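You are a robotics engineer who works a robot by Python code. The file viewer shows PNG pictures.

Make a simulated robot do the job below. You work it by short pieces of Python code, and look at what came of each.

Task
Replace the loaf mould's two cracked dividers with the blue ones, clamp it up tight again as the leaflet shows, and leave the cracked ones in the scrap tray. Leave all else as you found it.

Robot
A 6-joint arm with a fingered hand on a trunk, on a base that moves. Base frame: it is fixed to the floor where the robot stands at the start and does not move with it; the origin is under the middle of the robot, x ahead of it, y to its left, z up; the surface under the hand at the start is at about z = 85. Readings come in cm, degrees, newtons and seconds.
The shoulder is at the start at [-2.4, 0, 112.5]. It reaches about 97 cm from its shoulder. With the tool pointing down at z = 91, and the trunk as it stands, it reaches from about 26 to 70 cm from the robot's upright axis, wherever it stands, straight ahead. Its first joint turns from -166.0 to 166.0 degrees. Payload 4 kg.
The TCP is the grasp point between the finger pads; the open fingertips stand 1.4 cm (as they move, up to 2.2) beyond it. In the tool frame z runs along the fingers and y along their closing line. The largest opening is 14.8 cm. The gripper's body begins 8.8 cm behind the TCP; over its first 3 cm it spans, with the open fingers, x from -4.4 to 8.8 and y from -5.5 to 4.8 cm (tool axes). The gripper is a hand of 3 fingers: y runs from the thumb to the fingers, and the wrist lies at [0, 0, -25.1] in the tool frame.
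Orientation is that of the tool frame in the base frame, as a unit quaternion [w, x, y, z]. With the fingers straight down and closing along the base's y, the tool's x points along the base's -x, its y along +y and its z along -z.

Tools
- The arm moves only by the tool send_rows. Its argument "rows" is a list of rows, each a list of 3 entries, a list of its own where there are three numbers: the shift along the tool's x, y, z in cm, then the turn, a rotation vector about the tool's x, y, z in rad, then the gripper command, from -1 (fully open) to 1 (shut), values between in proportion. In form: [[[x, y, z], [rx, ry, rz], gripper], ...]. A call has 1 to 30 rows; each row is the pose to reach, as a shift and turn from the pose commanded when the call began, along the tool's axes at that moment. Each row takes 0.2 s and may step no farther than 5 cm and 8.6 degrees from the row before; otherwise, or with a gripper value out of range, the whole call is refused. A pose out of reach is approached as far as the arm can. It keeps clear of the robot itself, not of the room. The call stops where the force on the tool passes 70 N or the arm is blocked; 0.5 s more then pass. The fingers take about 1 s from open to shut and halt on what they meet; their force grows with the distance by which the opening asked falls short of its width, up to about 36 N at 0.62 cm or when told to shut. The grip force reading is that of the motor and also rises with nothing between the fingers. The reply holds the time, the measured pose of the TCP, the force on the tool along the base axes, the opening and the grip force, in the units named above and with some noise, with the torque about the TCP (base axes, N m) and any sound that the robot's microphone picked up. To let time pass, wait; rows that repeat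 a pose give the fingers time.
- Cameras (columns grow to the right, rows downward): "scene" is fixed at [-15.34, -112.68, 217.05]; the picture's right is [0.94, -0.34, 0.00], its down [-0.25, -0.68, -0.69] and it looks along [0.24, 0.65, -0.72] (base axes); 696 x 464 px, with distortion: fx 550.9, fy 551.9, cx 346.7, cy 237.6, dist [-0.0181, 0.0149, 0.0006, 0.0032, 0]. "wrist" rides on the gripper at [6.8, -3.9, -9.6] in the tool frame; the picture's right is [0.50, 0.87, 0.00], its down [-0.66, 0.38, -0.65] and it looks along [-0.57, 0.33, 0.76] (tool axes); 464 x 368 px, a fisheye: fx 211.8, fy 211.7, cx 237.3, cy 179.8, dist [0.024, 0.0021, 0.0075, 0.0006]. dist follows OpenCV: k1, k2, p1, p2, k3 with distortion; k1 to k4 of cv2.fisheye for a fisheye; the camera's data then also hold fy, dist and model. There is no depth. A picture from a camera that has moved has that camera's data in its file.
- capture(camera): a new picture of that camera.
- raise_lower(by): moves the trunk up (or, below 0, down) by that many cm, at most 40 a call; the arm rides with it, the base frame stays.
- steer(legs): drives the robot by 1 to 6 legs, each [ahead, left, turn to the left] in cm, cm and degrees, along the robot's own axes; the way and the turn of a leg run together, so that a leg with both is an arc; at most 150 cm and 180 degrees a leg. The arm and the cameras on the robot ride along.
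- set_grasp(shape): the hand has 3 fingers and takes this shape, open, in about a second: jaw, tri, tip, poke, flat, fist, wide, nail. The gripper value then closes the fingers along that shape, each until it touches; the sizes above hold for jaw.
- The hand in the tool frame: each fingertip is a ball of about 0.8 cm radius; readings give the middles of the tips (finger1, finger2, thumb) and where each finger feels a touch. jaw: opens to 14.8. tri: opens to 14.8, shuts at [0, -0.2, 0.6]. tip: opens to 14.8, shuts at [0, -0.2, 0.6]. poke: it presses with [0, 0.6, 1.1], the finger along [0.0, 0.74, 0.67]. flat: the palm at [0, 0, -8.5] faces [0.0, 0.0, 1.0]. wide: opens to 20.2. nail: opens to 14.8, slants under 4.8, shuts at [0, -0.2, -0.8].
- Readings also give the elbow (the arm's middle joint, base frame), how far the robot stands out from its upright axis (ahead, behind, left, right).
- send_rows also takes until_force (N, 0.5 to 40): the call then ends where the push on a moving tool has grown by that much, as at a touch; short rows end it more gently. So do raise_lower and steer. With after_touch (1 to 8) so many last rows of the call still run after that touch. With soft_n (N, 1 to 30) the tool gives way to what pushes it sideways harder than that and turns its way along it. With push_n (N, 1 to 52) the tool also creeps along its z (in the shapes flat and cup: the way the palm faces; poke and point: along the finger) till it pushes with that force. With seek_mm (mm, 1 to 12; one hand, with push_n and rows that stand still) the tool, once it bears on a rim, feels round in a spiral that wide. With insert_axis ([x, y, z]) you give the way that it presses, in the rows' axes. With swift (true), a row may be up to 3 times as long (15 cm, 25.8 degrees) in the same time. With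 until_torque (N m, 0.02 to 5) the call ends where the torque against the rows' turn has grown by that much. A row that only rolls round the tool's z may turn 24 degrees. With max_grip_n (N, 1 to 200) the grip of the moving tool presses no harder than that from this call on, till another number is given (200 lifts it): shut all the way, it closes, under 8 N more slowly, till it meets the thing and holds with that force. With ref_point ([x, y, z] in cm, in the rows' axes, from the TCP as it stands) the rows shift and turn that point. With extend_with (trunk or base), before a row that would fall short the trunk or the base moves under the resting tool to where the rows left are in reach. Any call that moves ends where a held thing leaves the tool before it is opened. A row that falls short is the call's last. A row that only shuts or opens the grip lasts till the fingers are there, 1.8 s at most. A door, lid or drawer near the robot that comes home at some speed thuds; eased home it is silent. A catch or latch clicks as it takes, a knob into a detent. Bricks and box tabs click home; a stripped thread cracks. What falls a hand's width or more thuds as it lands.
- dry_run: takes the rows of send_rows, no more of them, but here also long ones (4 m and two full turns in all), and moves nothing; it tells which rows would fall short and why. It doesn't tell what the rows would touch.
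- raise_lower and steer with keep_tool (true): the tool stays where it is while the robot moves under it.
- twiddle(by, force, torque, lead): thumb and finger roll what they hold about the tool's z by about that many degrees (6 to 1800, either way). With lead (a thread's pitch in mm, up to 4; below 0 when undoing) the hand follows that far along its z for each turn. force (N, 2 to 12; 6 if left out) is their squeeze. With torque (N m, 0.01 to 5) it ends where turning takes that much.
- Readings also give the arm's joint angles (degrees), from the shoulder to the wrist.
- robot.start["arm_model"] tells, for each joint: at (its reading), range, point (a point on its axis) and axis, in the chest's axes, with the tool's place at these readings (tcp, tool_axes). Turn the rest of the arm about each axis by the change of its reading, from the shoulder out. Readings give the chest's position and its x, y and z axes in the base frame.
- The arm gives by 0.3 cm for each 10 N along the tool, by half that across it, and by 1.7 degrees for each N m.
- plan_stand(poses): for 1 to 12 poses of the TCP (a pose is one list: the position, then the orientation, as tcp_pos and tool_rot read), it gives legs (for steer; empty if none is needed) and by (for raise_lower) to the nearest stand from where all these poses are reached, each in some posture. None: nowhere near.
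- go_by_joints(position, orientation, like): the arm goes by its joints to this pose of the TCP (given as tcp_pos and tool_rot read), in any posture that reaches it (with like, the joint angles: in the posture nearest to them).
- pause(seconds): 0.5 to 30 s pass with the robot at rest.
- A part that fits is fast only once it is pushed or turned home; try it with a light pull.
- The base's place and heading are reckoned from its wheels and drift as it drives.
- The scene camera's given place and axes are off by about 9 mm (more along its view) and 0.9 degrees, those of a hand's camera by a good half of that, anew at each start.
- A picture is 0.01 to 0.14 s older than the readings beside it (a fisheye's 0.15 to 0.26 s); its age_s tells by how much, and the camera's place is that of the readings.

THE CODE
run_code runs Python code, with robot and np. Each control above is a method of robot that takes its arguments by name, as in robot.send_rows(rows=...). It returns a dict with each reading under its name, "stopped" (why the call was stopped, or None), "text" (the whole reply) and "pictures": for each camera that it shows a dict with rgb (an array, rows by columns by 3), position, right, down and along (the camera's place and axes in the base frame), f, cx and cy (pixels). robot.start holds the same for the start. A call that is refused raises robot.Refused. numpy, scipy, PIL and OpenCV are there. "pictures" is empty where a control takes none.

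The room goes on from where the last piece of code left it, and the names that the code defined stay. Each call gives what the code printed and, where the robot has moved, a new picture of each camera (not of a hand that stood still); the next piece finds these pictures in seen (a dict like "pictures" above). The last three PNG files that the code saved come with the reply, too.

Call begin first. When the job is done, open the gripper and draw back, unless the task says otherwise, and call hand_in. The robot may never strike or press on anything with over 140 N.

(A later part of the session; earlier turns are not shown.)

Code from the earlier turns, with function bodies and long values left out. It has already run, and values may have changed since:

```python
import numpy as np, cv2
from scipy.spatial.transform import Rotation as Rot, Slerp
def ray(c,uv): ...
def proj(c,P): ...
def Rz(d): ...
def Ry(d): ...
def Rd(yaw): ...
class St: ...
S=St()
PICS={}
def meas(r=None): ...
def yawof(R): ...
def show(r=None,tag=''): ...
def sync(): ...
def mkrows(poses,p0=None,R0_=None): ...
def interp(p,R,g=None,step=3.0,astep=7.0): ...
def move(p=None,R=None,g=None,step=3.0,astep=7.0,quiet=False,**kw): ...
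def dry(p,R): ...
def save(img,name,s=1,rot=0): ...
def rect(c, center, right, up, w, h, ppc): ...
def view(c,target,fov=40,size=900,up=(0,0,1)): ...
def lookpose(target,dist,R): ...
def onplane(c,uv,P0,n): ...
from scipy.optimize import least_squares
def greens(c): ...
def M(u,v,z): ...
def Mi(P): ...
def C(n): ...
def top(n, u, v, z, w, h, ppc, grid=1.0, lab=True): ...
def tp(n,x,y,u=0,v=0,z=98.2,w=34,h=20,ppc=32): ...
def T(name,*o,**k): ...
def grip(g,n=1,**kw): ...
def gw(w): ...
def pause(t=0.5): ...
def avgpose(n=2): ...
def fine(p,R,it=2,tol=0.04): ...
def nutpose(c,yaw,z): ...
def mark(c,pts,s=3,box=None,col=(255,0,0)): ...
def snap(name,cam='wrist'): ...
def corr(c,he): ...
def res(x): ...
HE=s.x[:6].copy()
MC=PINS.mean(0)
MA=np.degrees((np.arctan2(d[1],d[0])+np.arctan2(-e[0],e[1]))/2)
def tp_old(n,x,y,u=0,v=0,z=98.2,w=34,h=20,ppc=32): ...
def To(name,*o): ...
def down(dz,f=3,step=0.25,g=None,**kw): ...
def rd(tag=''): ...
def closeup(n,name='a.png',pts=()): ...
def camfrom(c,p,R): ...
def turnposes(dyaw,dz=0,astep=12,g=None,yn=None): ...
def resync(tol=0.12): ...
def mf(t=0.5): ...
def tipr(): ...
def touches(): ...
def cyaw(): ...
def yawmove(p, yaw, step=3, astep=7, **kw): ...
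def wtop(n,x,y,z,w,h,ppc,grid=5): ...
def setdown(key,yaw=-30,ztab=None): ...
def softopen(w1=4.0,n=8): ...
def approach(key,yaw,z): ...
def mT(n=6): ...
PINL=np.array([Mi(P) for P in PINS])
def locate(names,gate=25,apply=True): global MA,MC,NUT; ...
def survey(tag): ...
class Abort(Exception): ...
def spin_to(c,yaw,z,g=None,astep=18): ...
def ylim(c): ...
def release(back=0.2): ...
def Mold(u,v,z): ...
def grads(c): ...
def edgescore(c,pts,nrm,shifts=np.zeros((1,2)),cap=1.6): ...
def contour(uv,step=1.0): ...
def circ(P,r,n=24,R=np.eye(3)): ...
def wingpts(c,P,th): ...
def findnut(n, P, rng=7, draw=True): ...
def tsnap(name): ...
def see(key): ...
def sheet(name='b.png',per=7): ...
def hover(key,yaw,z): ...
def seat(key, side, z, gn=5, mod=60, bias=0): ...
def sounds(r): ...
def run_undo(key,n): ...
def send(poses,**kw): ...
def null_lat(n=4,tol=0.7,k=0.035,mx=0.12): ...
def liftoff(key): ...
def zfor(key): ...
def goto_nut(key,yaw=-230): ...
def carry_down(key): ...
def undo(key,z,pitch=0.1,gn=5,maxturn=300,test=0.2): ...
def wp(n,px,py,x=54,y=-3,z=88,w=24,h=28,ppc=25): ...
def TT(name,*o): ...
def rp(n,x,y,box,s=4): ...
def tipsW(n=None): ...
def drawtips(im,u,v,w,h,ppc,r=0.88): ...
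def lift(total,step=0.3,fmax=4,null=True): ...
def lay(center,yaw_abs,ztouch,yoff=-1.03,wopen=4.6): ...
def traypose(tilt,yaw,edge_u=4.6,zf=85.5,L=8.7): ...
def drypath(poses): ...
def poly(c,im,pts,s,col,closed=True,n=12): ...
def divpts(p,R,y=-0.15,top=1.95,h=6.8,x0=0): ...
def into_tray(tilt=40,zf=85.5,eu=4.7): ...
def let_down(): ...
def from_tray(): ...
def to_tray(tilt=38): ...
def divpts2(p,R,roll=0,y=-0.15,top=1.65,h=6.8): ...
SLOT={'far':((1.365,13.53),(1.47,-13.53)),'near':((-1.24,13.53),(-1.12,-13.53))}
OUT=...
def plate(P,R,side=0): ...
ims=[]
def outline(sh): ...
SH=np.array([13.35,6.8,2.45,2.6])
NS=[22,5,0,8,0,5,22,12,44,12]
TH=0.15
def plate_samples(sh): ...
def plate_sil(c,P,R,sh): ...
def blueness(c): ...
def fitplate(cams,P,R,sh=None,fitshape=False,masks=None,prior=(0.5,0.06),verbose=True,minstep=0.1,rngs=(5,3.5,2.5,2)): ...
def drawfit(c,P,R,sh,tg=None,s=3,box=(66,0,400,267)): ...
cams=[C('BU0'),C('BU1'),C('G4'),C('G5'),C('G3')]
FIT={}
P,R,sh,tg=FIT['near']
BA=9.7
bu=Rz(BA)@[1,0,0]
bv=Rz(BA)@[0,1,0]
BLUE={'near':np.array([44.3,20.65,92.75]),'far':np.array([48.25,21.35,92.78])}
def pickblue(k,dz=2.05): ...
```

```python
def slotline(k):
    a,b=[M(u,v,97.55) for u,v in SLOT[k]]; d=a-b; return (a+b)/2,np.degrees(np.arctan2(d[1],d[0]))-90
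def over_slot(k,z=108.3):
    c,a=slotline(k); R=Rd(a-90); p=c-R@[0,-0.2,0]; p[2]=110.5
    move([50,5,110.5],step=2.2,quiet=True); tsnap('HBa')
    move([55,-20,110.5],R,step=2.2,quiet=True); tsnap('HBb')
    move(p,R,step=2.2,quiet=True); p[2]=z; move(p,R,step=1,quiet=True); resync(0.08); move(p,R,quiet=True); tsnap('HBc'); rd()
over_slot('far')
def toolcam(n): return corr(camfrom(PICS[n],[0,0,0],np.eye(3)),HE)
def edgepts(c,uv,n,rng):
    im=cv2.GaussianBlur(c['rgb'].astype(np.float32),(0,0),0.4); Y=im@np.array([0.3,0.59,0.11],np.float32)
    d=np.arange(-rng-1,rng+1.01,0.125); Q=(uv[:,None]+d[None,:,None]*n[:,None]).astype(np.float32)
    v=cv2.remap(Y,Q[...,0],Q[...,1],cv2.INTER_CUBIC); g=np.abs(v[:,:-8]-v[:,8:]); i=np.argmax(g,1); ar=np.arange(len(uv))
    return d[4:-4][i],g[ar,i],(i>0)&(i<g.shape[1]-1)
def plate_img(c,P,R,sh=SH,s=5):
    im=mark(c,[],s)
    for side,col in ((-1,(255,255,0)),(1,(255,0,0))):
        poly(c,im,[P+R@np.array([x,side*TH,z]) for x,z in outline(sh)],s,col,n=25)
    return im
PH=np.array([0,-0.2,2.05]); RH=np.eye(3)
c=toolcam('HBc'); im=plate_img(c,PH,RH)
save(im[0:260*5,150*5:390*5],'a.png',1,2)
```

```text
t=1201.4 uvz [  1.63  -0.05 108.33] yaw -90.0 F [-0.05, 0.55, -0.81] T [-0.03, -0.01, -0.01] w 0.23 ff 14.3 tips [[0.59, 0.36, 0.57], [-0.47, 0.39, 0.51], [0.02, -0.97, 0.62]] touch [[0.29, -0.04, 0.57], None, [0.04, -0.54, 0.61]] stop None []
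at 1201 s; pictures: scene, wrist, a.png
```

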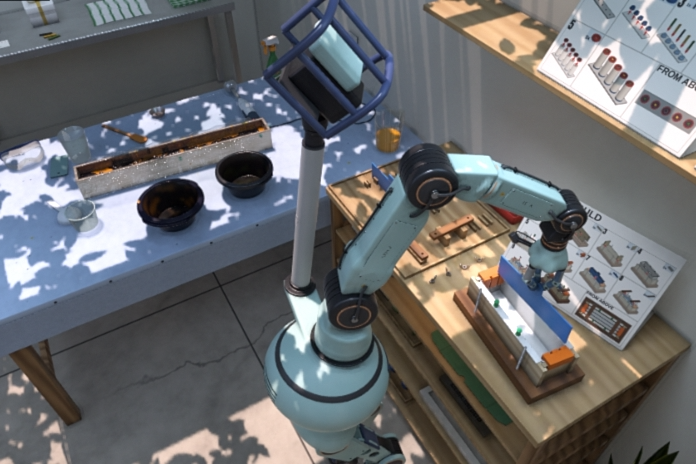

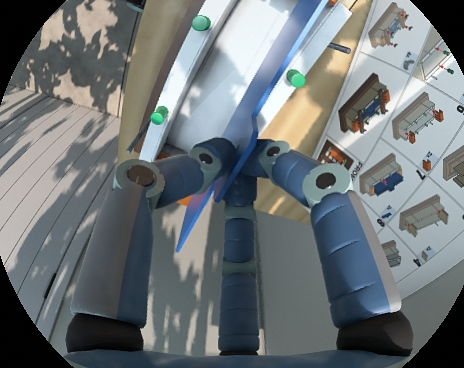

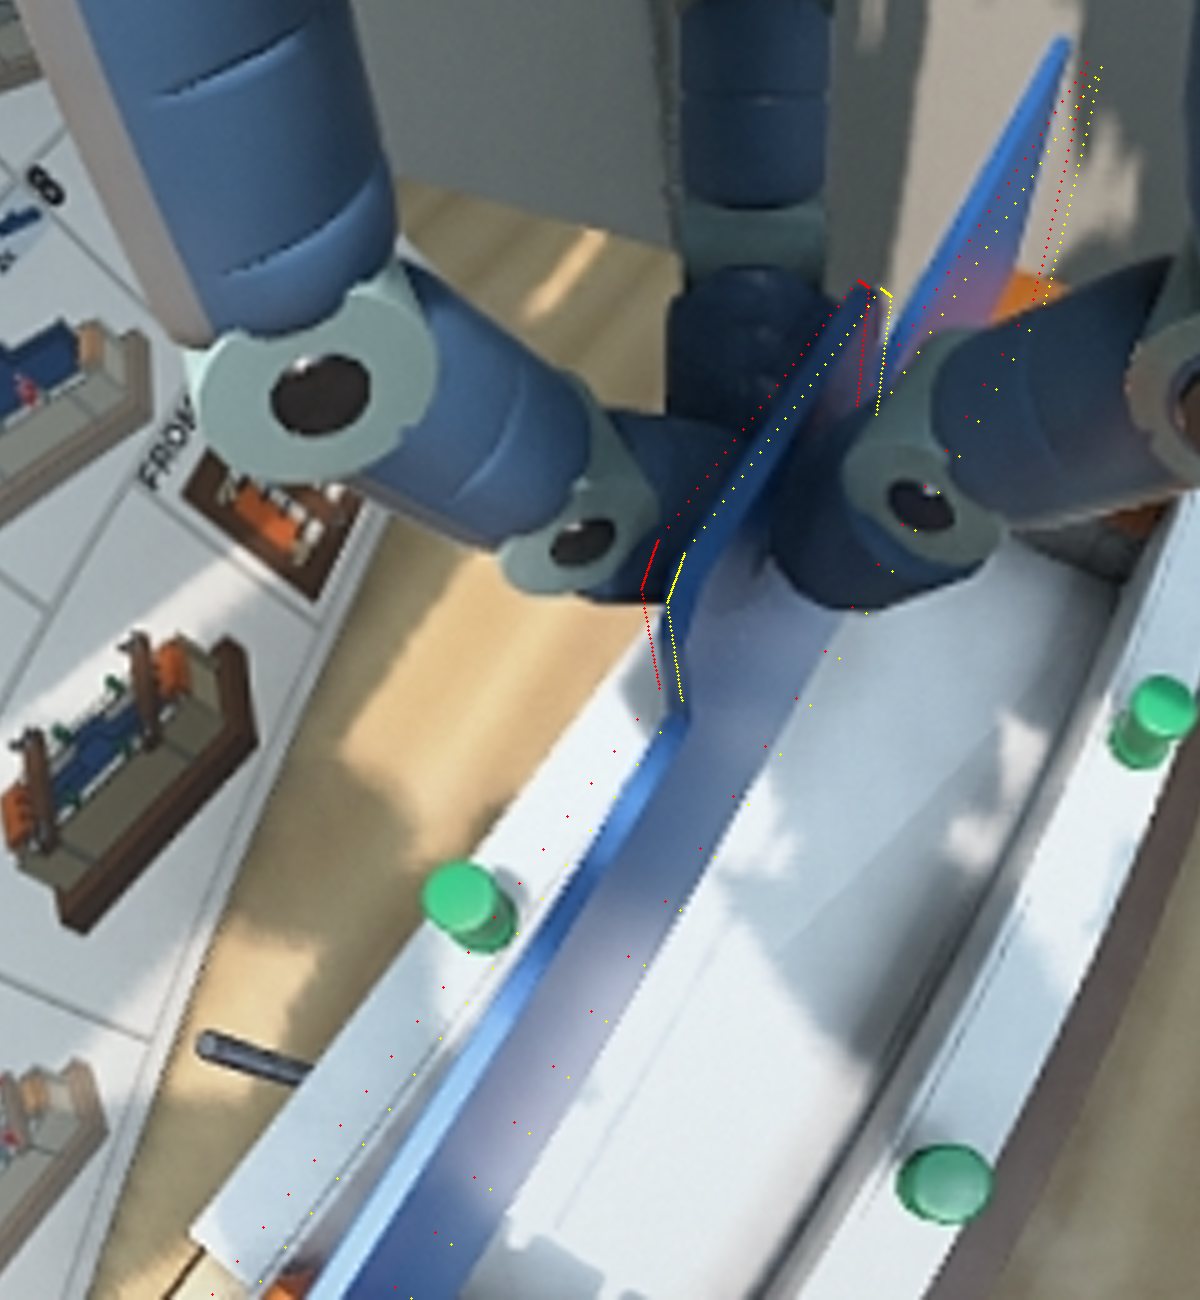

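```python
def raw(x,y,x1=390,y1=260,s=5): return np.array([x1-(x+.5)/s-.5,y1-(y+.5)/s-.5])
def linedist(c,A,B,uv):
    n=np.cross(A-c['position'],B-c['position']); n/=np.linalg.norm(n); return ray(c,uv)@n*212
def manualfit(c,lines,points,P0,R0_,sh=SH):
    def pose(x): return P0+R0_@x[:3],R0_@Rot.from_rotvec(x[3:6]).as_matrix()
    def r_(x):
        P,R=pose(x); W=lambda q:P+R@np.array(q,float); o=[]
        for (a,b),pts in lines: o+=[linedist(c,W(a),W(b),uv) for uv in pts]
        for q,uv in points: o+=list(proj(c,W(q))-uv)
        return np.r_[o,x[:3]/np.array([0.3,0.15,0.15])*0.4]
    s_=least_squares(r_,np.zeros(6),loss='soft_l1'); print(s_.x[:3],np.degrees(s_.x[3:]),'res',s_.fun.round(1)); return pose(s_.x)
L_,H_=13.35,6.9
lines=[(((-L_,TH,0),(L_,TH,0)),[raw(*q) for q in ((895,335),(950,232),(1000,135),(668,718),(560,900),(440,1090),(312,1295))]),
(((-L_,-TH,0),(L_,-TH,0)),[raw(*q) for q in ((690,722),(580,910),(470,1092),(347,1297))]),
(((-L_,-TH,H_),(L_,-TH,H_)),[raw(*q) for q in ((845,620),(690,895),(590,1060),(465,1295))]),
(((-L_,-TH,0),(-L_,-TH,H_)),[raw(*q) for q in ((1020,262),(1046,150))])]
points=[((-L_,0,0),raw(1063,38)),((2.45,-TH,0),raw(690,715)),((2.45,TH,-2.2),raw(668,600))]
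SH=np.array([13.35,6.9,2.45,2.6])
PH,RH=manualfit(c,lines,points,np.array([0,-0.25,2.05]),np.eye(3))
im=plate_img(c,PH,RH); save(im[0:260*5,150*5:390*5],'a.png',1,2)
for q in ((L_,0,H_),(-L_,0,H_)): print(PH+RH@np.array(q))
print([np.round(PICS[n]['tips'],2).tolist() for n in ('HB_near','HBa','HBb','HBc')])
save(np.hstack([PICS[n]['rgb'][0:270,150:370] for n in ('HBc','HBb','HBa','HB_near')]),'b.png',1.8,2)
```

```text
[ 0.08 -0.11 -0.21] [-2.1  -0.89 -3.67] res [-0.9 -0.2  0.5 -0.3 -0.7 -0.3 -0.5  0.8  0.6  0.4 -0.4 -0.5  0.8  1.8 -0.7 -0.9 -0.3 -0.3 -0.2 -2.2  0.7  0.2 -1.3  0.1 -0.3 -0.6]
[13.3  -0.95  8.96]
[-13.34   0.75   8.51]
[[[0.59, 0.36, 0.57], [-0.47, 0.39, 0.51], [0.02, -0.97, 0.62]], [[0.59, 0.36, 0.57], [-0.47, 0.39, 0.51], [0.02, -0.97, 0.62]], [[0.59, 0.36, 0.57], [-0.47, 0.39, 0.51], [0.02, -0.97, 0.62]], [[0.59, 0.36, 0.57], [-0.47, 0.39, 0.51], [0.02, -0.97, 0.62]]]
at 1201 s; pictures: a.png, b.png
```

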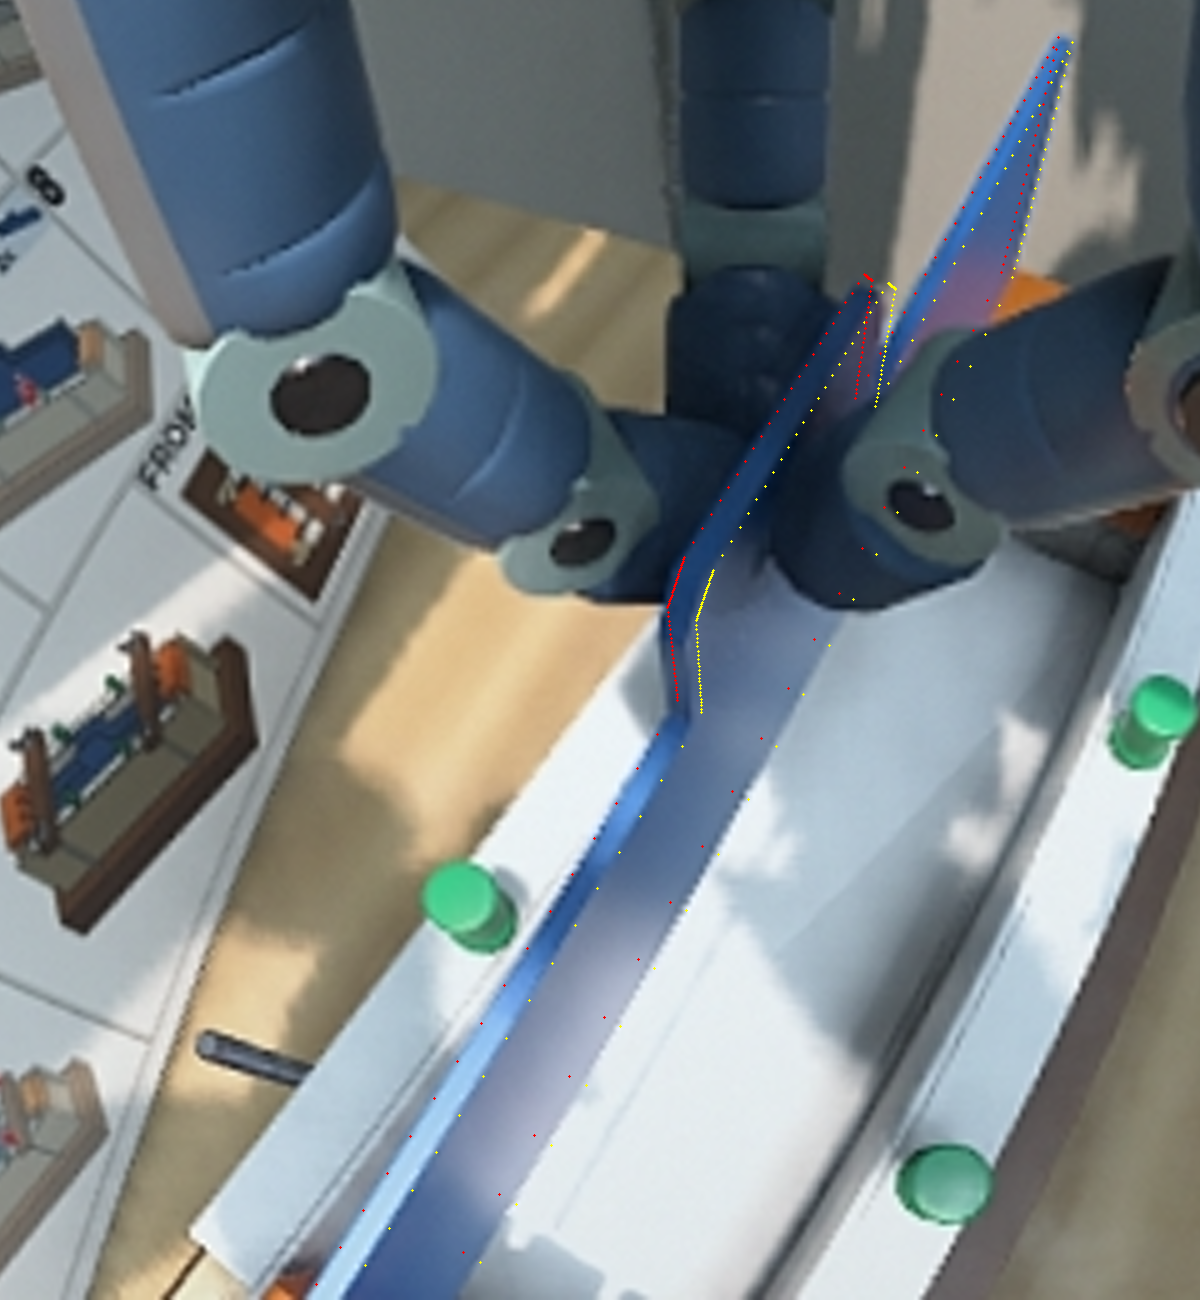

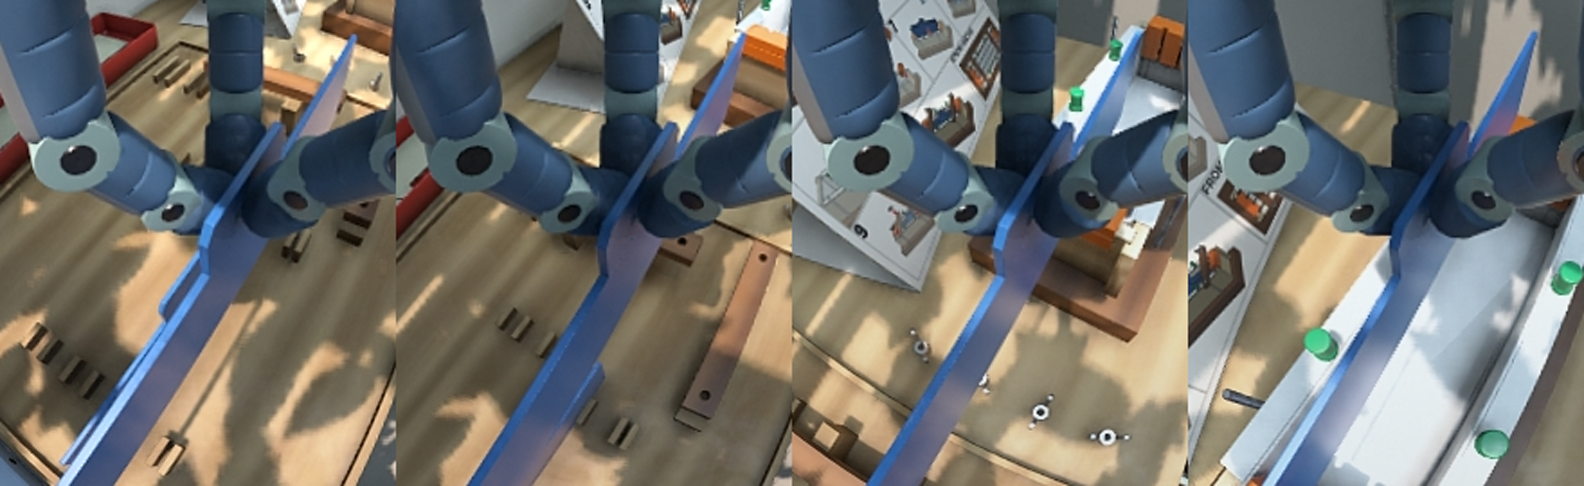

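```python
def lumfit(n,P,R,sh=None,rngs=(2.5,1.5,1.2),prior=(0.12,0.02),verbose=True):
    sh=SH if sh is None else sh; c=toolcam(n); x=np.zeros(6); L,H,tw,th=sh
    segs=[((-12.8,1,0),(-5.5,1,0),12),((3,1,0),(11.5,1,0),18),((3,-1,0),(11.5,-1,0),18),((0.5,-1,H),(11.5,-1,H),24),((-L,-1,0.7),(-L,-1,5.5),10),((tw,1,-0.3),(tw,1,-1.9),5)]
    pts=[];tg=[]
    for a,b,k in segs:
        a=np.array(a)*[1,TH,1]; b=np.array(b)*[1,TH,1]; pts+=list(np.linspace(a,b,k)); tg+=[(b-a)/np.linalg.norm(b-a)]*k
    pts=np.array(pts); tg=np.array(tg)
    pose=lambda x:(P+R@x[:3],R@Rot.from_rotvec(x[3:]).as_matrix())
    def pj(x,d=0): p_,r_=pose(x); return proj(c,p_+(pts+d*tg)@r_.T)
    for rng in rngs:
        uv=pj(x); t=pj(x,0.05)-uv; t/=np.linalg.norm(t,axis=1)[:,None]; nn=np.c_[t[:,1],-t[:,0]]
        d,g,ok=edgepts(c,uv,nn,rng); ok&=(g>7)&(uv[:,1]>4); T_=uv+nn*d[:,None]
        s_=least_squares(lambda x:np.r_[((pj(x)-T_)*nn).sum(1)[ok],x[:3]/prior[0]*0.4,x[3:]/prior[1]*0.4],x,loss='cauchy',f_scale=0.4); x=s_.x
    p_,r_=pose(x); ends=[p_+r_@np.array([e*L,0,H]) for e in (1,-1)]
    if verbose: print(n,'P',p_,'rot',np.degrees(Rot.from_matrix(r_).as_rotvec()),'n',ok.sum(),'med %.2f'%np.median(np.abs(s_.fun)),'ends',ends[0],ends[1])
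    return p_,r_
PH,RH=lumfit('HBc',PH,RH)
grip(1.0,max_grip_n=10); pause(2); tsnap('HBd'); rd(); PH,RH=lumfit('HBd',PH,RH)
pause(3); tsnap('HBe'); PH,RH=lumfit('HBe',PH,RH)
for n in ('DV2','DV3','DV6'): lumfit(n,np.array([0,-0.2,2.05 if n!='DV6' else 1.65]),np.eye(3),rngs=(3.5,2,1.2))
```

```text
HBc P [ 0.21 -0.32  1.93] rot [-2.31 -1.88 -3.47] n 75 med 0.15 ends [13.31 -0.83  9.27] [-13.33   0.77   8.36]
 t=1204.6 uvz [  1.62  -0.06 108.33] yaw -90.0 F [0.37, 0.1, -1.06] T [-0.01, -0.04, 0.0] w 0.19 ff 10.3 tips [[0.59, 0.36, 0.57], [-0.47, 0.39, 0.51], [0.03, -1.08, 0.54]] touch [[0.29, -0.01, 0.55], None, [-0.03, -0.47, 0.62]] stop None []
HBd P [ 0.2  -0.32  2.03] rot [-3.04 -1.93 -3.44] n 75 med 0.14 ends [13.3  -0.74  9.39] [-13.33   0.84   8.45]
HBe P [ 0.13 -0.27  2.71] rot [-4.26 -5.81 -1.69] n 61 med 0.27 ends [12.71 -0.09 10.92] [-13.84   0.6    8.19]
DV2 P [ 0.32 -0.21  1.83] rot [-0.68 -0.59  0.16] n 77 med 0.09 ends [13.59 -0.09  8.87] [-13.1   -0.16   8.59]
DV3 P [ 0.1  -0.22  1.73] rot [-0.76 -0.41  0.07] n 70 med 0.10 ends [13.4  -0.11  8.72] [-13.3   -0.14   8.53]
DV6 P [ 0.06 -0.2   1.59] rot [-0.42 -0.35  0.23] n 78 med 0.08 ends [13.37 -0.09  8.57] [-13.33  -0.2    8.41]
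at 1208 s; pictures: scene, wrist
```

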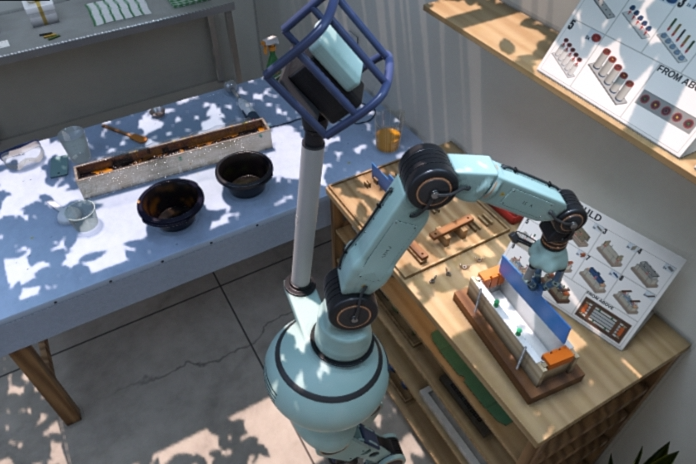

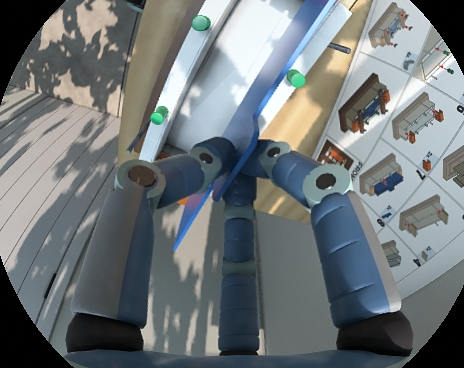

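```python
def platefit(n,verbose=True,z0=1.95):
    best=None; c=toolcam(n)
    for yaw in (-5,-3.7,-2.4,-1.2,0,1.2,2.5):
        for roll in (-3,-0.7):
            R=Rot.from_rotvec(np.radians([roll,-0.8,yaw])).as_matrix(); P=np.array([0.1,-0.27,z0])
            p_,r_=lumfit(n,P,R,rngs=(2.0,1.2),prior=(0.08,0.012),verbose=False)
            sc=0
            for a,b in (((-12.8,TH,0),(-5.5,TH,0)),((3,TH,0),(11.5,TH,0)),((3,-TH,0),(11.5,-TH,0)),((0.5,-TH,SH[1]),(11.5,-TH,SH[1])),((-13.35,-TH,0.7),(-13.35,-TH,5.5))):
                uv=proj(c,p_+np.linspace(a,b,16)@r_.T); t=np.gradient(uv,axis=0); t/=np.linalg.norm(t,axis=1)[:,None]
                sc+=edgescore(c,uv,np.c_[t[:,1],-t[:,0]])[0]
            if best is None or sc>best[0]: best=(sc,p_,r_)
    sc,p_,r_=best; ends=[p_+r_@np.array([e*SH[0],0,SH[1]]) for e in (1,-1)]
    if verbose: print(n,'sc %.2f'%sc,'P',p_,'rot',np.degrees(Rot.from_matrix(r_).as_rotvec()),'ends L',ends[0],'R',ends[1])
    return p_,r_,ends
platefit('HBc'); platefit('HBe')
for i in range(4):
    pause(2); tsnap('HBf'); PH,RH,E=platefit('HBf'); print(S.r['fingertips'],touches())
save(plate_img(toolcam('HBf'),PH,RH,s=4)[0:260*4,150*4:390*4],'a.png',1,2)
```

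```text
HBc sc 6.78 P [ 0.19 -0.3   1.99] rot [-2.26 -1.86 -3.46] ends L [13.29 -0.82  9.33] R [-13.34   0.77   8.43]
HBe sc 6.50 P [ 0.21 -0.3   1.98] rot [-2.91 -1.11 -1.91] ends L [13.42 -0.38  9.14] R [-13.26   0.49   8.6 ]
HBf sc 6.48 P [ 0.21 -0.3   1.98] rot [-2.93 -1.15 -1.92] ends L [13.41 -0.38  9.15] R [-13.27   0.5    8.59]
[[0.53, 0.38, 0.56], [-0.47, 0.39, 0.51], [-0.03, -0.99, 0.54]] [None, None, [-0.01, -0.52, 0.6]]
HBf sc 6.51 P [ 0.2  -0.29  1.99] rot [-2.92 -1.13 -1.92] ends L [13.41 -0.38  9.15] R [-13.27   0.5    8.6 ]
[[0.53, 0.38, 0.56], [-0.47, 0.39, 0.51], [-0.03, -0.99, 0.54]] [None, None, [0.03, -0.49, 0.63]]
HBf sc 6.52 P [ 0.2  -0.29  1.98] rot [-2.95 -1.2  -1.9 ] ends L [13.41 -0.37  9.17] R [-13.27   0.5    8.58]
[[0.53, 0.38, 0.56], [-0.47, 0.39, 0.51], [-0.03, -0.99, 0.54]] [None, None, [-0.05, -0.49, 0.63]]
HBf sc 6.51 P [ 0.2  -0.29  1.98] rot [-2.9  -1.21 -1.9 ] ends L [13.4  -0.38  9.17] R [-13.28   0.49   8.58]
[[0.53, 0.38, 0.56], [-0.47, 0.39, 0.51], [-0.03, -0.99, 0.54]] [None, None, [-0.04, -0.44, 0.59]]
at 1218 s; pictures: scene, wrist, a.png
```

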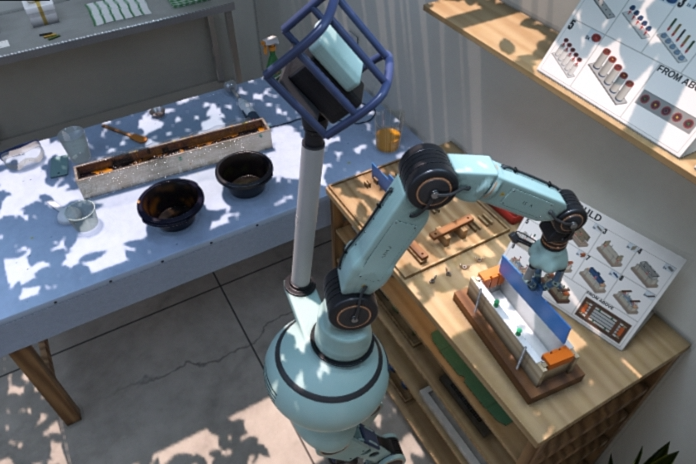

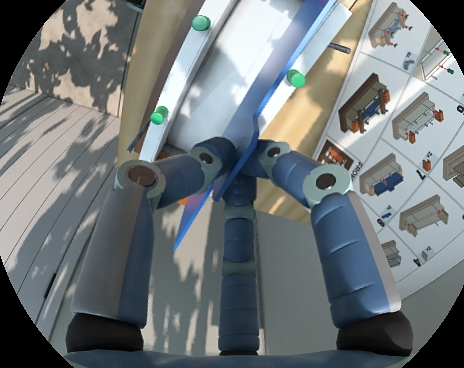

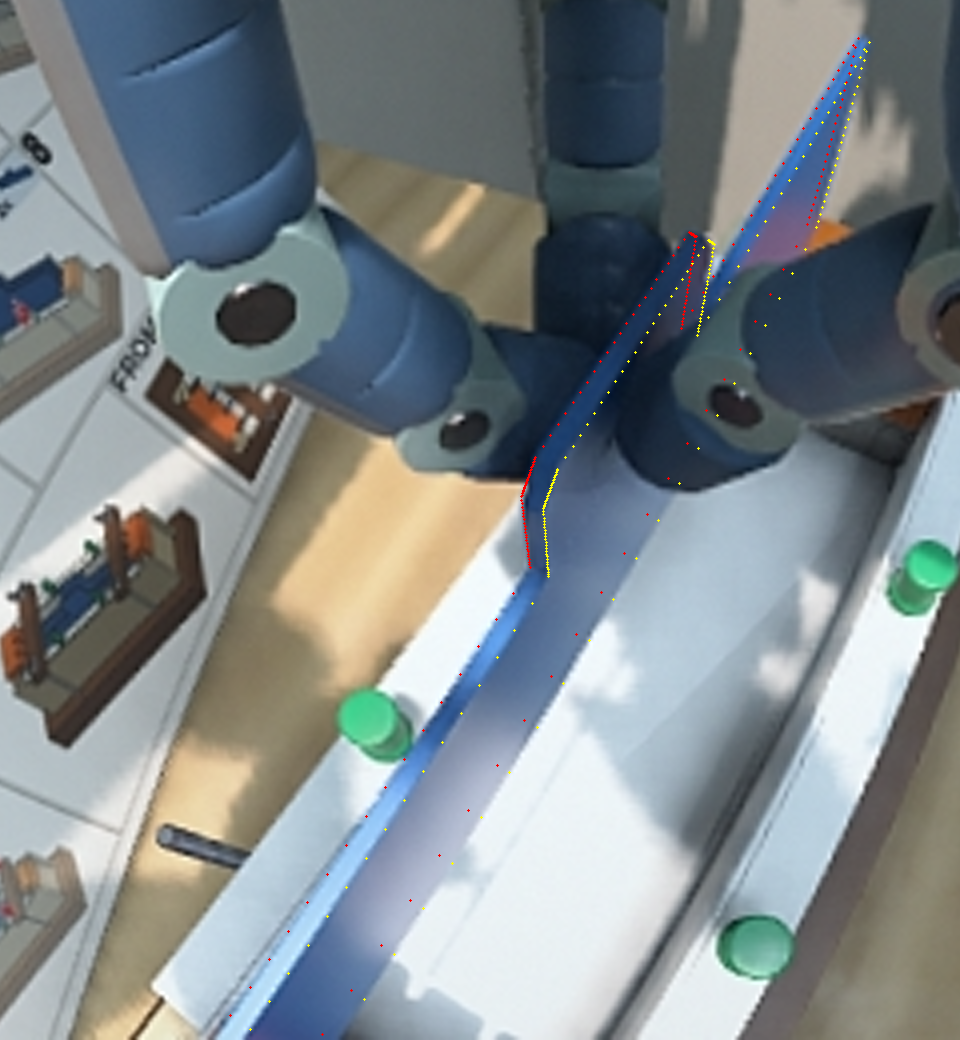

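```python
def mouldin(n,quiet=True):
    # mould's place as this one picture shows it (in the frame of this picture's own pose reading)
    c=C(n); G=greens(c); x=np.array([MC[0],MC[1],MA]); pw=lambda x:np.array([x[0],x[1],0])+PINL@Rz(x[2]).T
    uv=proj(c,pw(x)); O=[]
    for j in range(4):
        if not G: break
        d=[np.hypot(g[0]-uv[j,0],g[1]-uv[j,1]) for g in G]; i=int(np.argmin(d))
        ex=cv2.contourArea(cv2.convexHull(proj(c,np.r_[circ(pw(x)[j]+[0,0,0.95],0.7),circ(pw(x)[j]-[0,0,0.95],0.65)]).astype(np.float32)))
        if d[i]<5 and G[i][2]>0.72*ex: O.append((j,np.array(G[i][:2]),G[i][2]/ex))
    s_=least_squares(lambda y:np.r_[np.concatenate([proj(c,pw(y)[j])-u for j,u,_ in O]+[[]]),(y-x)/[0.12,0.12,0.25]*0.5],x)
    if not quiet: print('   pins',[(j,round(a,2)) for j,_,a in O],'d',s_.x-x)
    return s_.x
def plate_in_mould(n,z0=1.95):
    p_,r_,E=platefit(n,False,z0); x=mouldin(n,False); p,R=PICS[n]['tcp']
    f=lambda Q:Rz(-x[2])@(p+R@Q-[x[0],x[1],0])
    Rm=Rz(-x[2])@R@r_; e=np.degrees(Rot.from_matrix(Rm@Rd(-90).T).as_rotvec())
    print(n,'L',f(E[0]),'R',f(E[1]),'top',f(p_),'rot(u,v,z)',e)
    return f(E[0]),f(E[1]),p_,r_,x
for n,z0 in (('DV2',1.9),('DV3',1.9),('DV4',1.9),('DV6',1.6),('DV7',1.6)): plate_in_mould(n,z0)
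_=plate_in_mould('HBf')
```

```text
pins [(0, 1.0), (1, 1.05), (3, 1.04)] d [0.06 0.13 0.15]
DV2 L [-1.06 13.39 89.25] R [ -1.28 -13.3   89.65] top [-1.24  0.15 96.35] rot(u,v,z) [-0.86 -0.56 -0.45]
   pins [(0, 0.96), (1, 1.03), (3, 0.99)] d [0.03 0.16 0.18]
DV3 L [-1.04 13.22 92.15] R [ -1.2  -13.47  92.45] top [-1.18 -0.05 99.2 ] rot(u,v,z) [-0.64 -0.53 -0.35]
   pins [(0, 0.93), (1, 1.03), (2, 0.94)] d [-0.01  0.1   0.02]
DV4 L [ -1.04  13.64 100.68] R [ -0.96 -13.02  99.31] top [ -1.29  -0.05 106.88] rot(u,v,z) [ 2.95 -2.42  0.11]
   pins [(0, 0.97), (1, 0.99)] d [-0.02  0.09 -0.01]
DV6 L [ 1.56 13.32 89.19] R [  1.45 -13.38  89.51] top [ 1.49  0.05 96.25] rot(u,v,z) [-0.7  -0.14 -0.24]
   pins [(0, 0.96), (2, 1.02)] d [0.02 0.23 0.06]
DV7 L [ 1.92 13.38 98.93] R [  1.66 -13.32  99.25] top [  1.48   0.11 105.98] rot(u,v,z) [-0.68 -2.64 -0.54]
   pins [(0, 0.95), (1, 1.01), (2, 0.99)] d [ 0.1   0.04 -0.02]
HBf L [ 1.19 13.32 99.18] R [  2.06 -13.36  99.73] top [  1.24   0.11 106.34] rot(u,v,z) [-1.14 -3.15  1.9 ]
at 1218 s; pictures: none, as the robot has not moved
```

```python
TGT={'far':(1.48,1.45),'near':(-1.12,-1.2)}
def platetarget(k,x,p_,r_,zR,pitch,dv=0,du=0):
    uL,uR=TGT[k]
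    Rm=Rot.from_rotvec(np.radians([-0.7+pitch,-0.4,-np.degrees((uL-uR)/26.7)])).as_matrix()@Rd(-90)
    Rw=Rz(x[2])@Rm; cR=np.array([x[0],x[1],0])+Rz(x[2])@[uR+du,-13.35+dv,zR+0.15]
    Pw=cR-Rw@[-SH[0],0,SH[1]]
    R=Rw@r_.T; return Pw-R@p_,R
def align(k,zR,pitch,name='HBg',it=2,dv=0):
    for i in range(it):
        tsnap(name); L,R_,p_,r_,x=plate_in_mould(name); p,R=platetarget(k,x,p_,r_,zR,pitch,dv)
        print('   move',Rz(-MA)@(p-S.p),np.degrees(Rot.from_matrix(R@S.R.T).as_rotvec()))
        assert np.linalg.norm(p-S.p)<2.5
        r=move(p,R,step=0.3,astep=0.8,quiet=True,until_force=2)
        if r['stopped']: rd('stop'); break
    tsnap(name); return plate_in_mould(name)
L,R_,p_,r_,x=align('far',98.7,1.5)
L,R_,p_,r_,x=align('far',98.0,1.5,it=1,dv=0.05)
def slotmarks(n,im,s):
    c=C(n)
    for k in SLOT:
        for u,v in SLOT[k]:
            sg=np.sign(v); poly(c,im,[M(u-0.37,v-sg*0.75,97.55),M(u-0.37,v,97.55),M(u+0.37,v,97.55),M(u+0.37,v-sg*0.75,97.55)],s,(0,255,0),closed=False,n=5)
    return im
def rview(n,name='a.png',ann=True):
    s=10; im=mark(C(n),[],s)
    if ann:
        slotmarks(n,im,s); poly(toolcam(n),im,[p_+r_@np.array([xx,0,z]) for xx,z in outline(SH)],s,(255,255,0),n=25)
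    a=im[170*s:235*s,160*s:220*s][::-1,::-1]; b=mark(C(n),[],s)[170*s:235*s,160*s:220*s][::-1,::-1]
    save(np.hstack([a,b]),name)
rview('HBg')
save(robot.capture(camera='scene')['pictures']['scene']['rgb'][245:385,465:590],'b.png',7)
```

```text
pins [(0, 0.95), (1, 1.01), (2, 0.99)] d [ 0.1   0.04 -0.02]
HBg L [ 1.19 13.33 99.2 ] R [  2.06 -13.35  99.71] top [  1.24   0.11 106.34] rot(u,v,z) [-1.04 -3.19  1.9 ]
   move [ 0.26 -0.28 -0.43] [ 1.68  2.9  -1.94]
   pins [(0, 0.92), (1, 1.06), (2, 1.05)] d [ 0.09 -0.02  0.04]
HBg L [ 1.6  13.34 99.16] R [  1.46 -13.36  98.91] top [  1.5   -0.07 105.94] rot(u,v,z) [ 0.55 -0.26 -0.31]
   move [-0.09 -0.03 -0.  ] [ 0.26 -0.12  0.25]
   pins [(0, 0.92), (1, 1.04), (2, 1.06)] d [ 0.02 -0.03  0.07]
HBg L [ 1.38 13.39 99.44] R [  1.46 -13.3   98.97] top [  1.35  -0.08 106.11] rot(u,v,z) [ 1.01 -0.57  0.15]
   pins [(0, 0.94), (1, 1.04), (2, 1.05)] d [ 0.02 -0.04  0.05]
HBg L [ 1.39 13.36 99.36] R [  1.45 -13.34  99.02] top [  1.36  -0.08 106.09] rot(u,v,z) [ 0.74 -0.55  0.12]
   move [ 0.07  0.03 -0.86] [ 0.05  0.16 -0.18]
   pins [(0, 0.93), (1, 1.05), (2, 1.04)] d [0.05 0.08 0.04]
HBg L [ 1.44 13.4  98.53] R [  1.51 -13.3   98.09] top [  1.41  -0.07 105.2 ] rot(u,v,z) [ 0.94 -0.51  0.15]
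at 1224 s; pictures: scene, wrist, a.png, b.png
```

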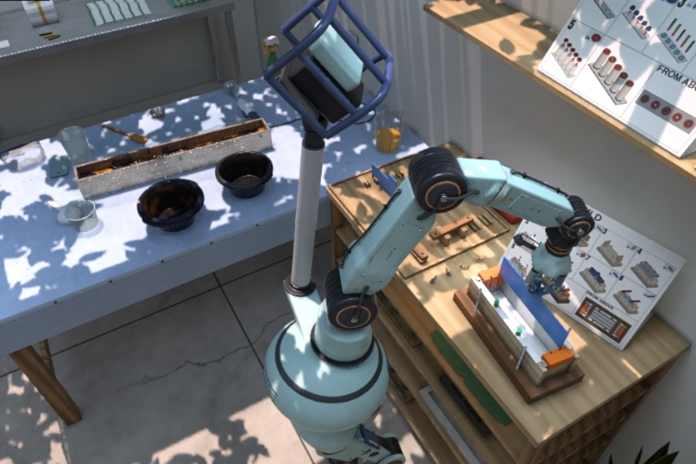

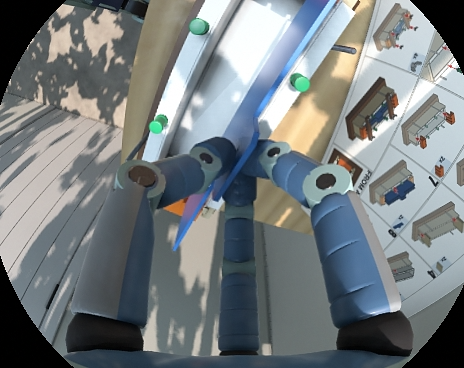

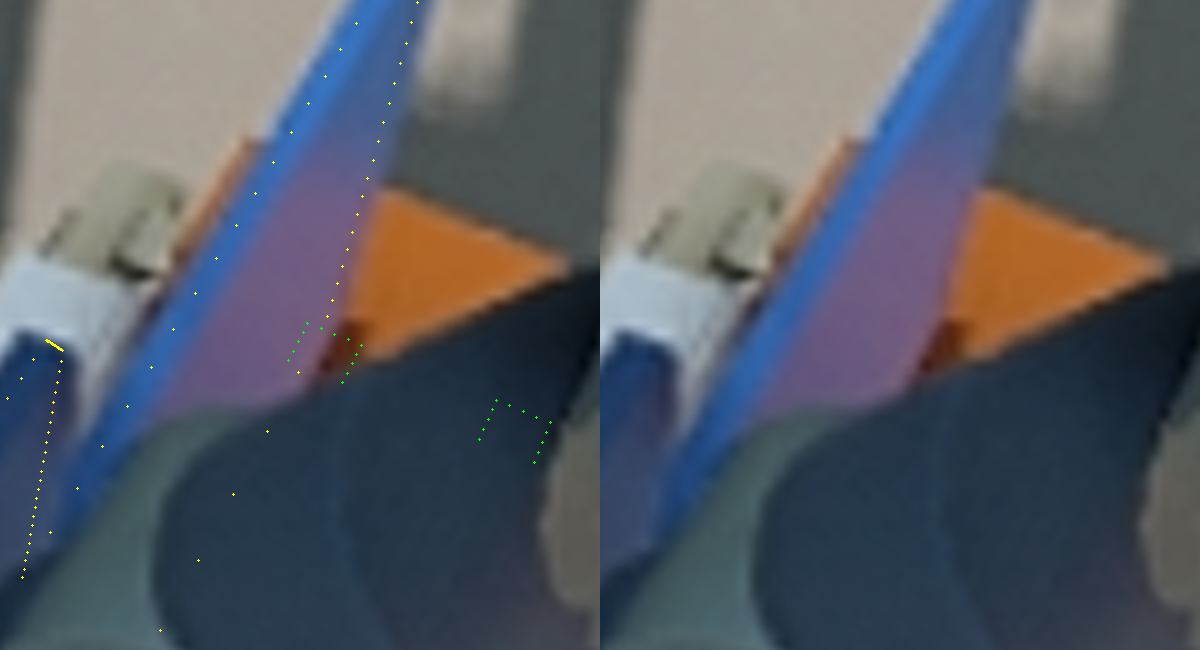

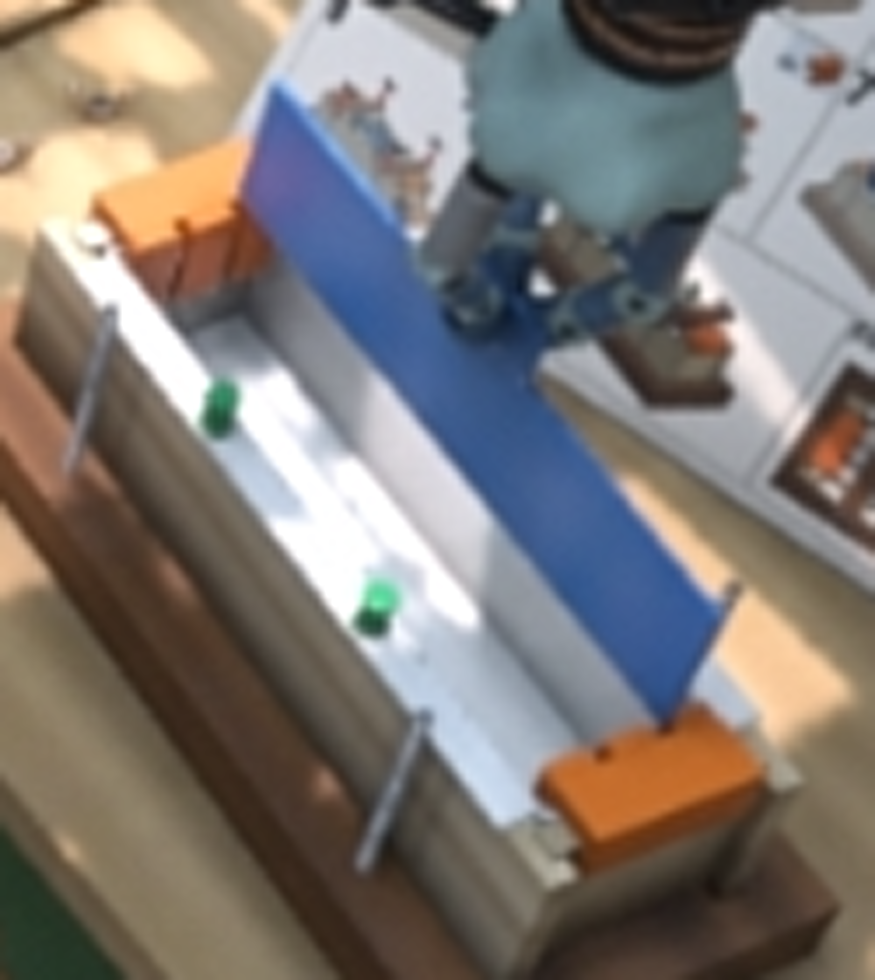

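```python
def lower_steps(n,dz=0.3,name='HBh'):
    global p_,r_
    for i in range(n):
        r0=r_.copy(); move(S.p-[0,0,dz],step=0.15,quiet=True); F=mf(1.0); Tq=S.r['torque']
        snap(name); PICS[name]=camfrom(PICS[name],*meas()); L,R_,p_,r_,x=plate_in_mould(name)
        dr=np.degrees(Rot.from_matrix(r_@r0.T).as_rotvec()); print('   F',F,'T',Tq,'shift in grip',dr)
        if F[2]>0.1 or abs(dr[1])>0.9: print('contact'); return False
    return True
lower_steps(6); rview('HBh')
save(robot.capture(camera='scene')['pictures']['scene']['rgb'][245:385,465:590],'b.png',7)
```

```text
pins [(0, 0.95), (1, 1.05), (2, 1.05)] d [0.14 0.11 0.01]
HBh L [ 1.45 13.39 98.09] R [  1.49 -13.3   97.64] top [  1.41  -0.07 104.76] rot(u,v,z) [ 0.98 -0.48  0.08]
   F [ 0.03  0.12 -0.76] T [-0.03, 0.0, -0.01] shift in grip [0.02 0.04 0.02]
   pins [(0, 0.95), (1, 1.05), (2, 1.04)] d [ 0.04  0.24 -0.06]
HBh L [ 1.48 13.38 97.89] R [  1.43 -13.31  97.4 ] top [  1.41  -0.09 104.54] rot(u,v,z) [ 1.05 -0.4  -0.11]
   F [ 0.06  0.1  -0.71] T [0.0, 0.01, 0.04] shift in grip [0.17 0.   0.18]
   pins [(0, 0.96), (1, 1.05), (2, 1.02)] d [0.03 0.12 0.05]
HBh L [ 1.47 13.39 97.56] R [  1.44 -13.31  97.09] top [  1.41  -0.08 104.23] rot(u,v,z) [ 1.01 -0.41 -0.05]
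   F [ 0.02  0.24 -0.53] T [-0.01, -0.02, 0.01] shift in grip [-0.09  0.03  0.  ]
   pins [(0, 0.95), (1, 1.02), (2, 1.02)] d [ 0.19 -0.02  0.04]
HBh L [ 1.49 13.32 97.17] R [  1.44 -13.37  96.81] top [  1.42  -0.12 103.89] rot(u,v,z) [ 0.78 -0.35 -0.1 ]
   F [-0.07 -0.21 -0.63] T [-0.01, 0.05, 0.0] shift in grip [ 0.04 -0.22  0.06]
   pins [(0, 0.97), (1, 1.0), (2, 1.03)] d [-0.05  0.14 -0.03]
HBh L [ 1.49 13.35 96.91] R [  1.43 -13.35  96.55] top [  1.41  -0.09 103.63] rot(u,v,z) [ 0.77 -0.42 -0.12]
   F [-0.13 -0.23 -0.7 ] T [-0.01, -0.01, 0.01] shift in grip [0.   0.07 0.02]
   pins [(0, 0.95), (1, 1.03), (2, 1.03)] d [-0.02  0.   -0.01]
HBh L [ 1.51 13.32 96.64] R [  1.42 -13.38  96.32] top [  1.42  -0.12 103.38] rot(u,v,z) [ 0.7  -0.33 -0.2 ]
   F [-0.04 -0.02 -0.67] T [0.01, 0.0, -0.01] shift in grip [ 0.09 -0.07  0.06]
at 1238 s; pictures: scene, wrist, a.png, b.png
```

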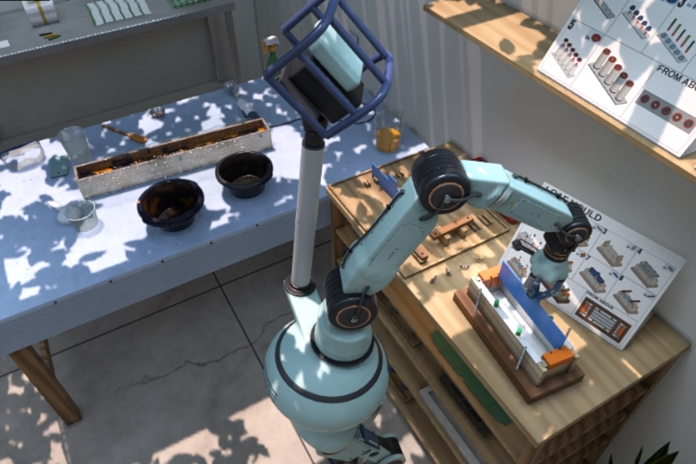

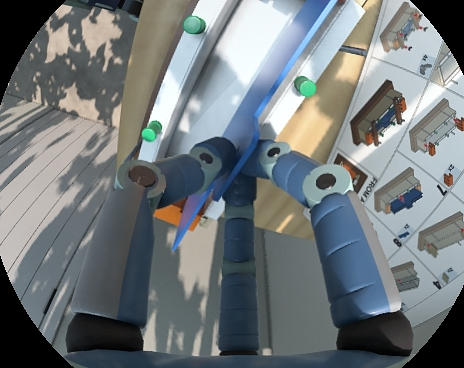

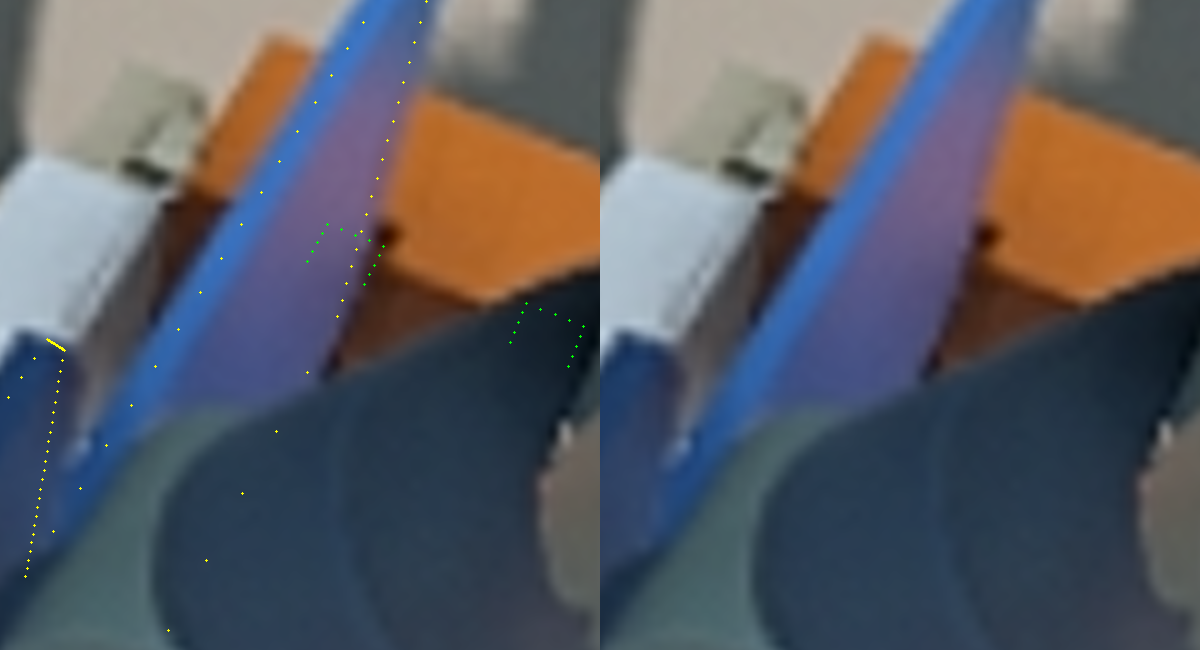

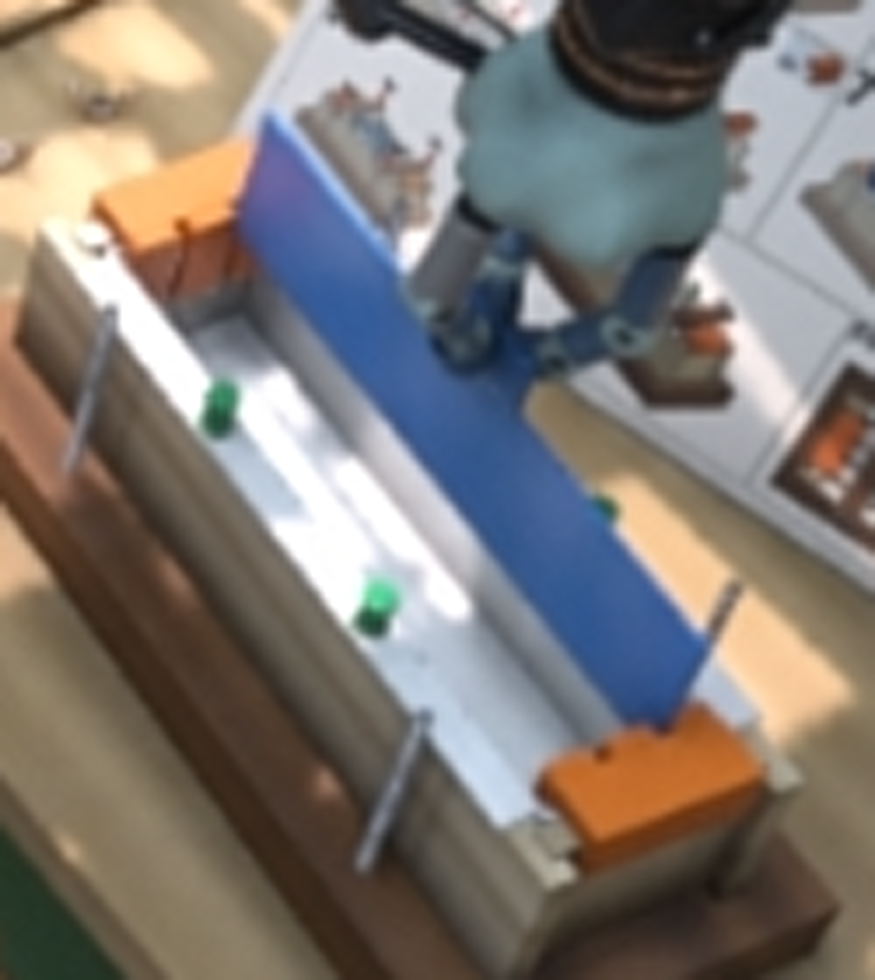

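```python
def rot_about(P,axis,deg):
    Q=Rot.from_rotvec(np.radians(deg)*np.array(axis,float)).as_matrix(); return P+Q@(S.p-P),Q@S.R
def finish_insert(pitch):
    P=S.p+S.R@(p_+r_@[0,0,SH[1]]); p,R=rot_about(P,Rz(MA)@[1,0,0],-pitch)
    r=move(p-[0,0,0.6],R,step=0.15,astep=0.4,quiet=True,until_force=2.5); assert not r['stopped']
    r=down(5.5,2.5,0.25); print(r['stopped']); print(mf(),meas()[0]); assert not r['stopped']
    r=down(1.8,3,0.1); print(r['stopped']); mf(); rd('seated')
    snap('HBi'); PICS['HBi']=camfrom(PICS['HBi'],*meas()); plate_in_mould('HBi')
finish_insert(1.4)
```

```text
None
[-0.27 -0.04 -0.42] [ 59.49 -43.76  99.18]
stopped in row 11: the force on the tool changed by as much as was asked; the commanded pose now lies on the row's line, as far along as the tool got
seated t=1248.6 uvz [ 1.79 -0.05 98.33] yaw -91.7 F [0.1, 0.13, 0.6] T [-0.02, 0.04, -0.03] w 0.07 ff 9.7 tips [[0.53, 0.38, 0.56], [-0.47, 0.39, 0.51], [-0.03, -0.99, 0.54]] touch [None, None, [0.02, -0.49, 0.65]] stop None []
   pins [(0, 0.98), (1, 1.02)] d [-0.03  0.11 -0.01]
HBi L [ 1.62 13.22 88.97] R [  1.43 -13.48  89.49] top [ 1.51  0.   96.13] rot(u,v,z) [-1.11 -0.1  -0.41]
at 1249 s; pictures: scene, wrist
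```

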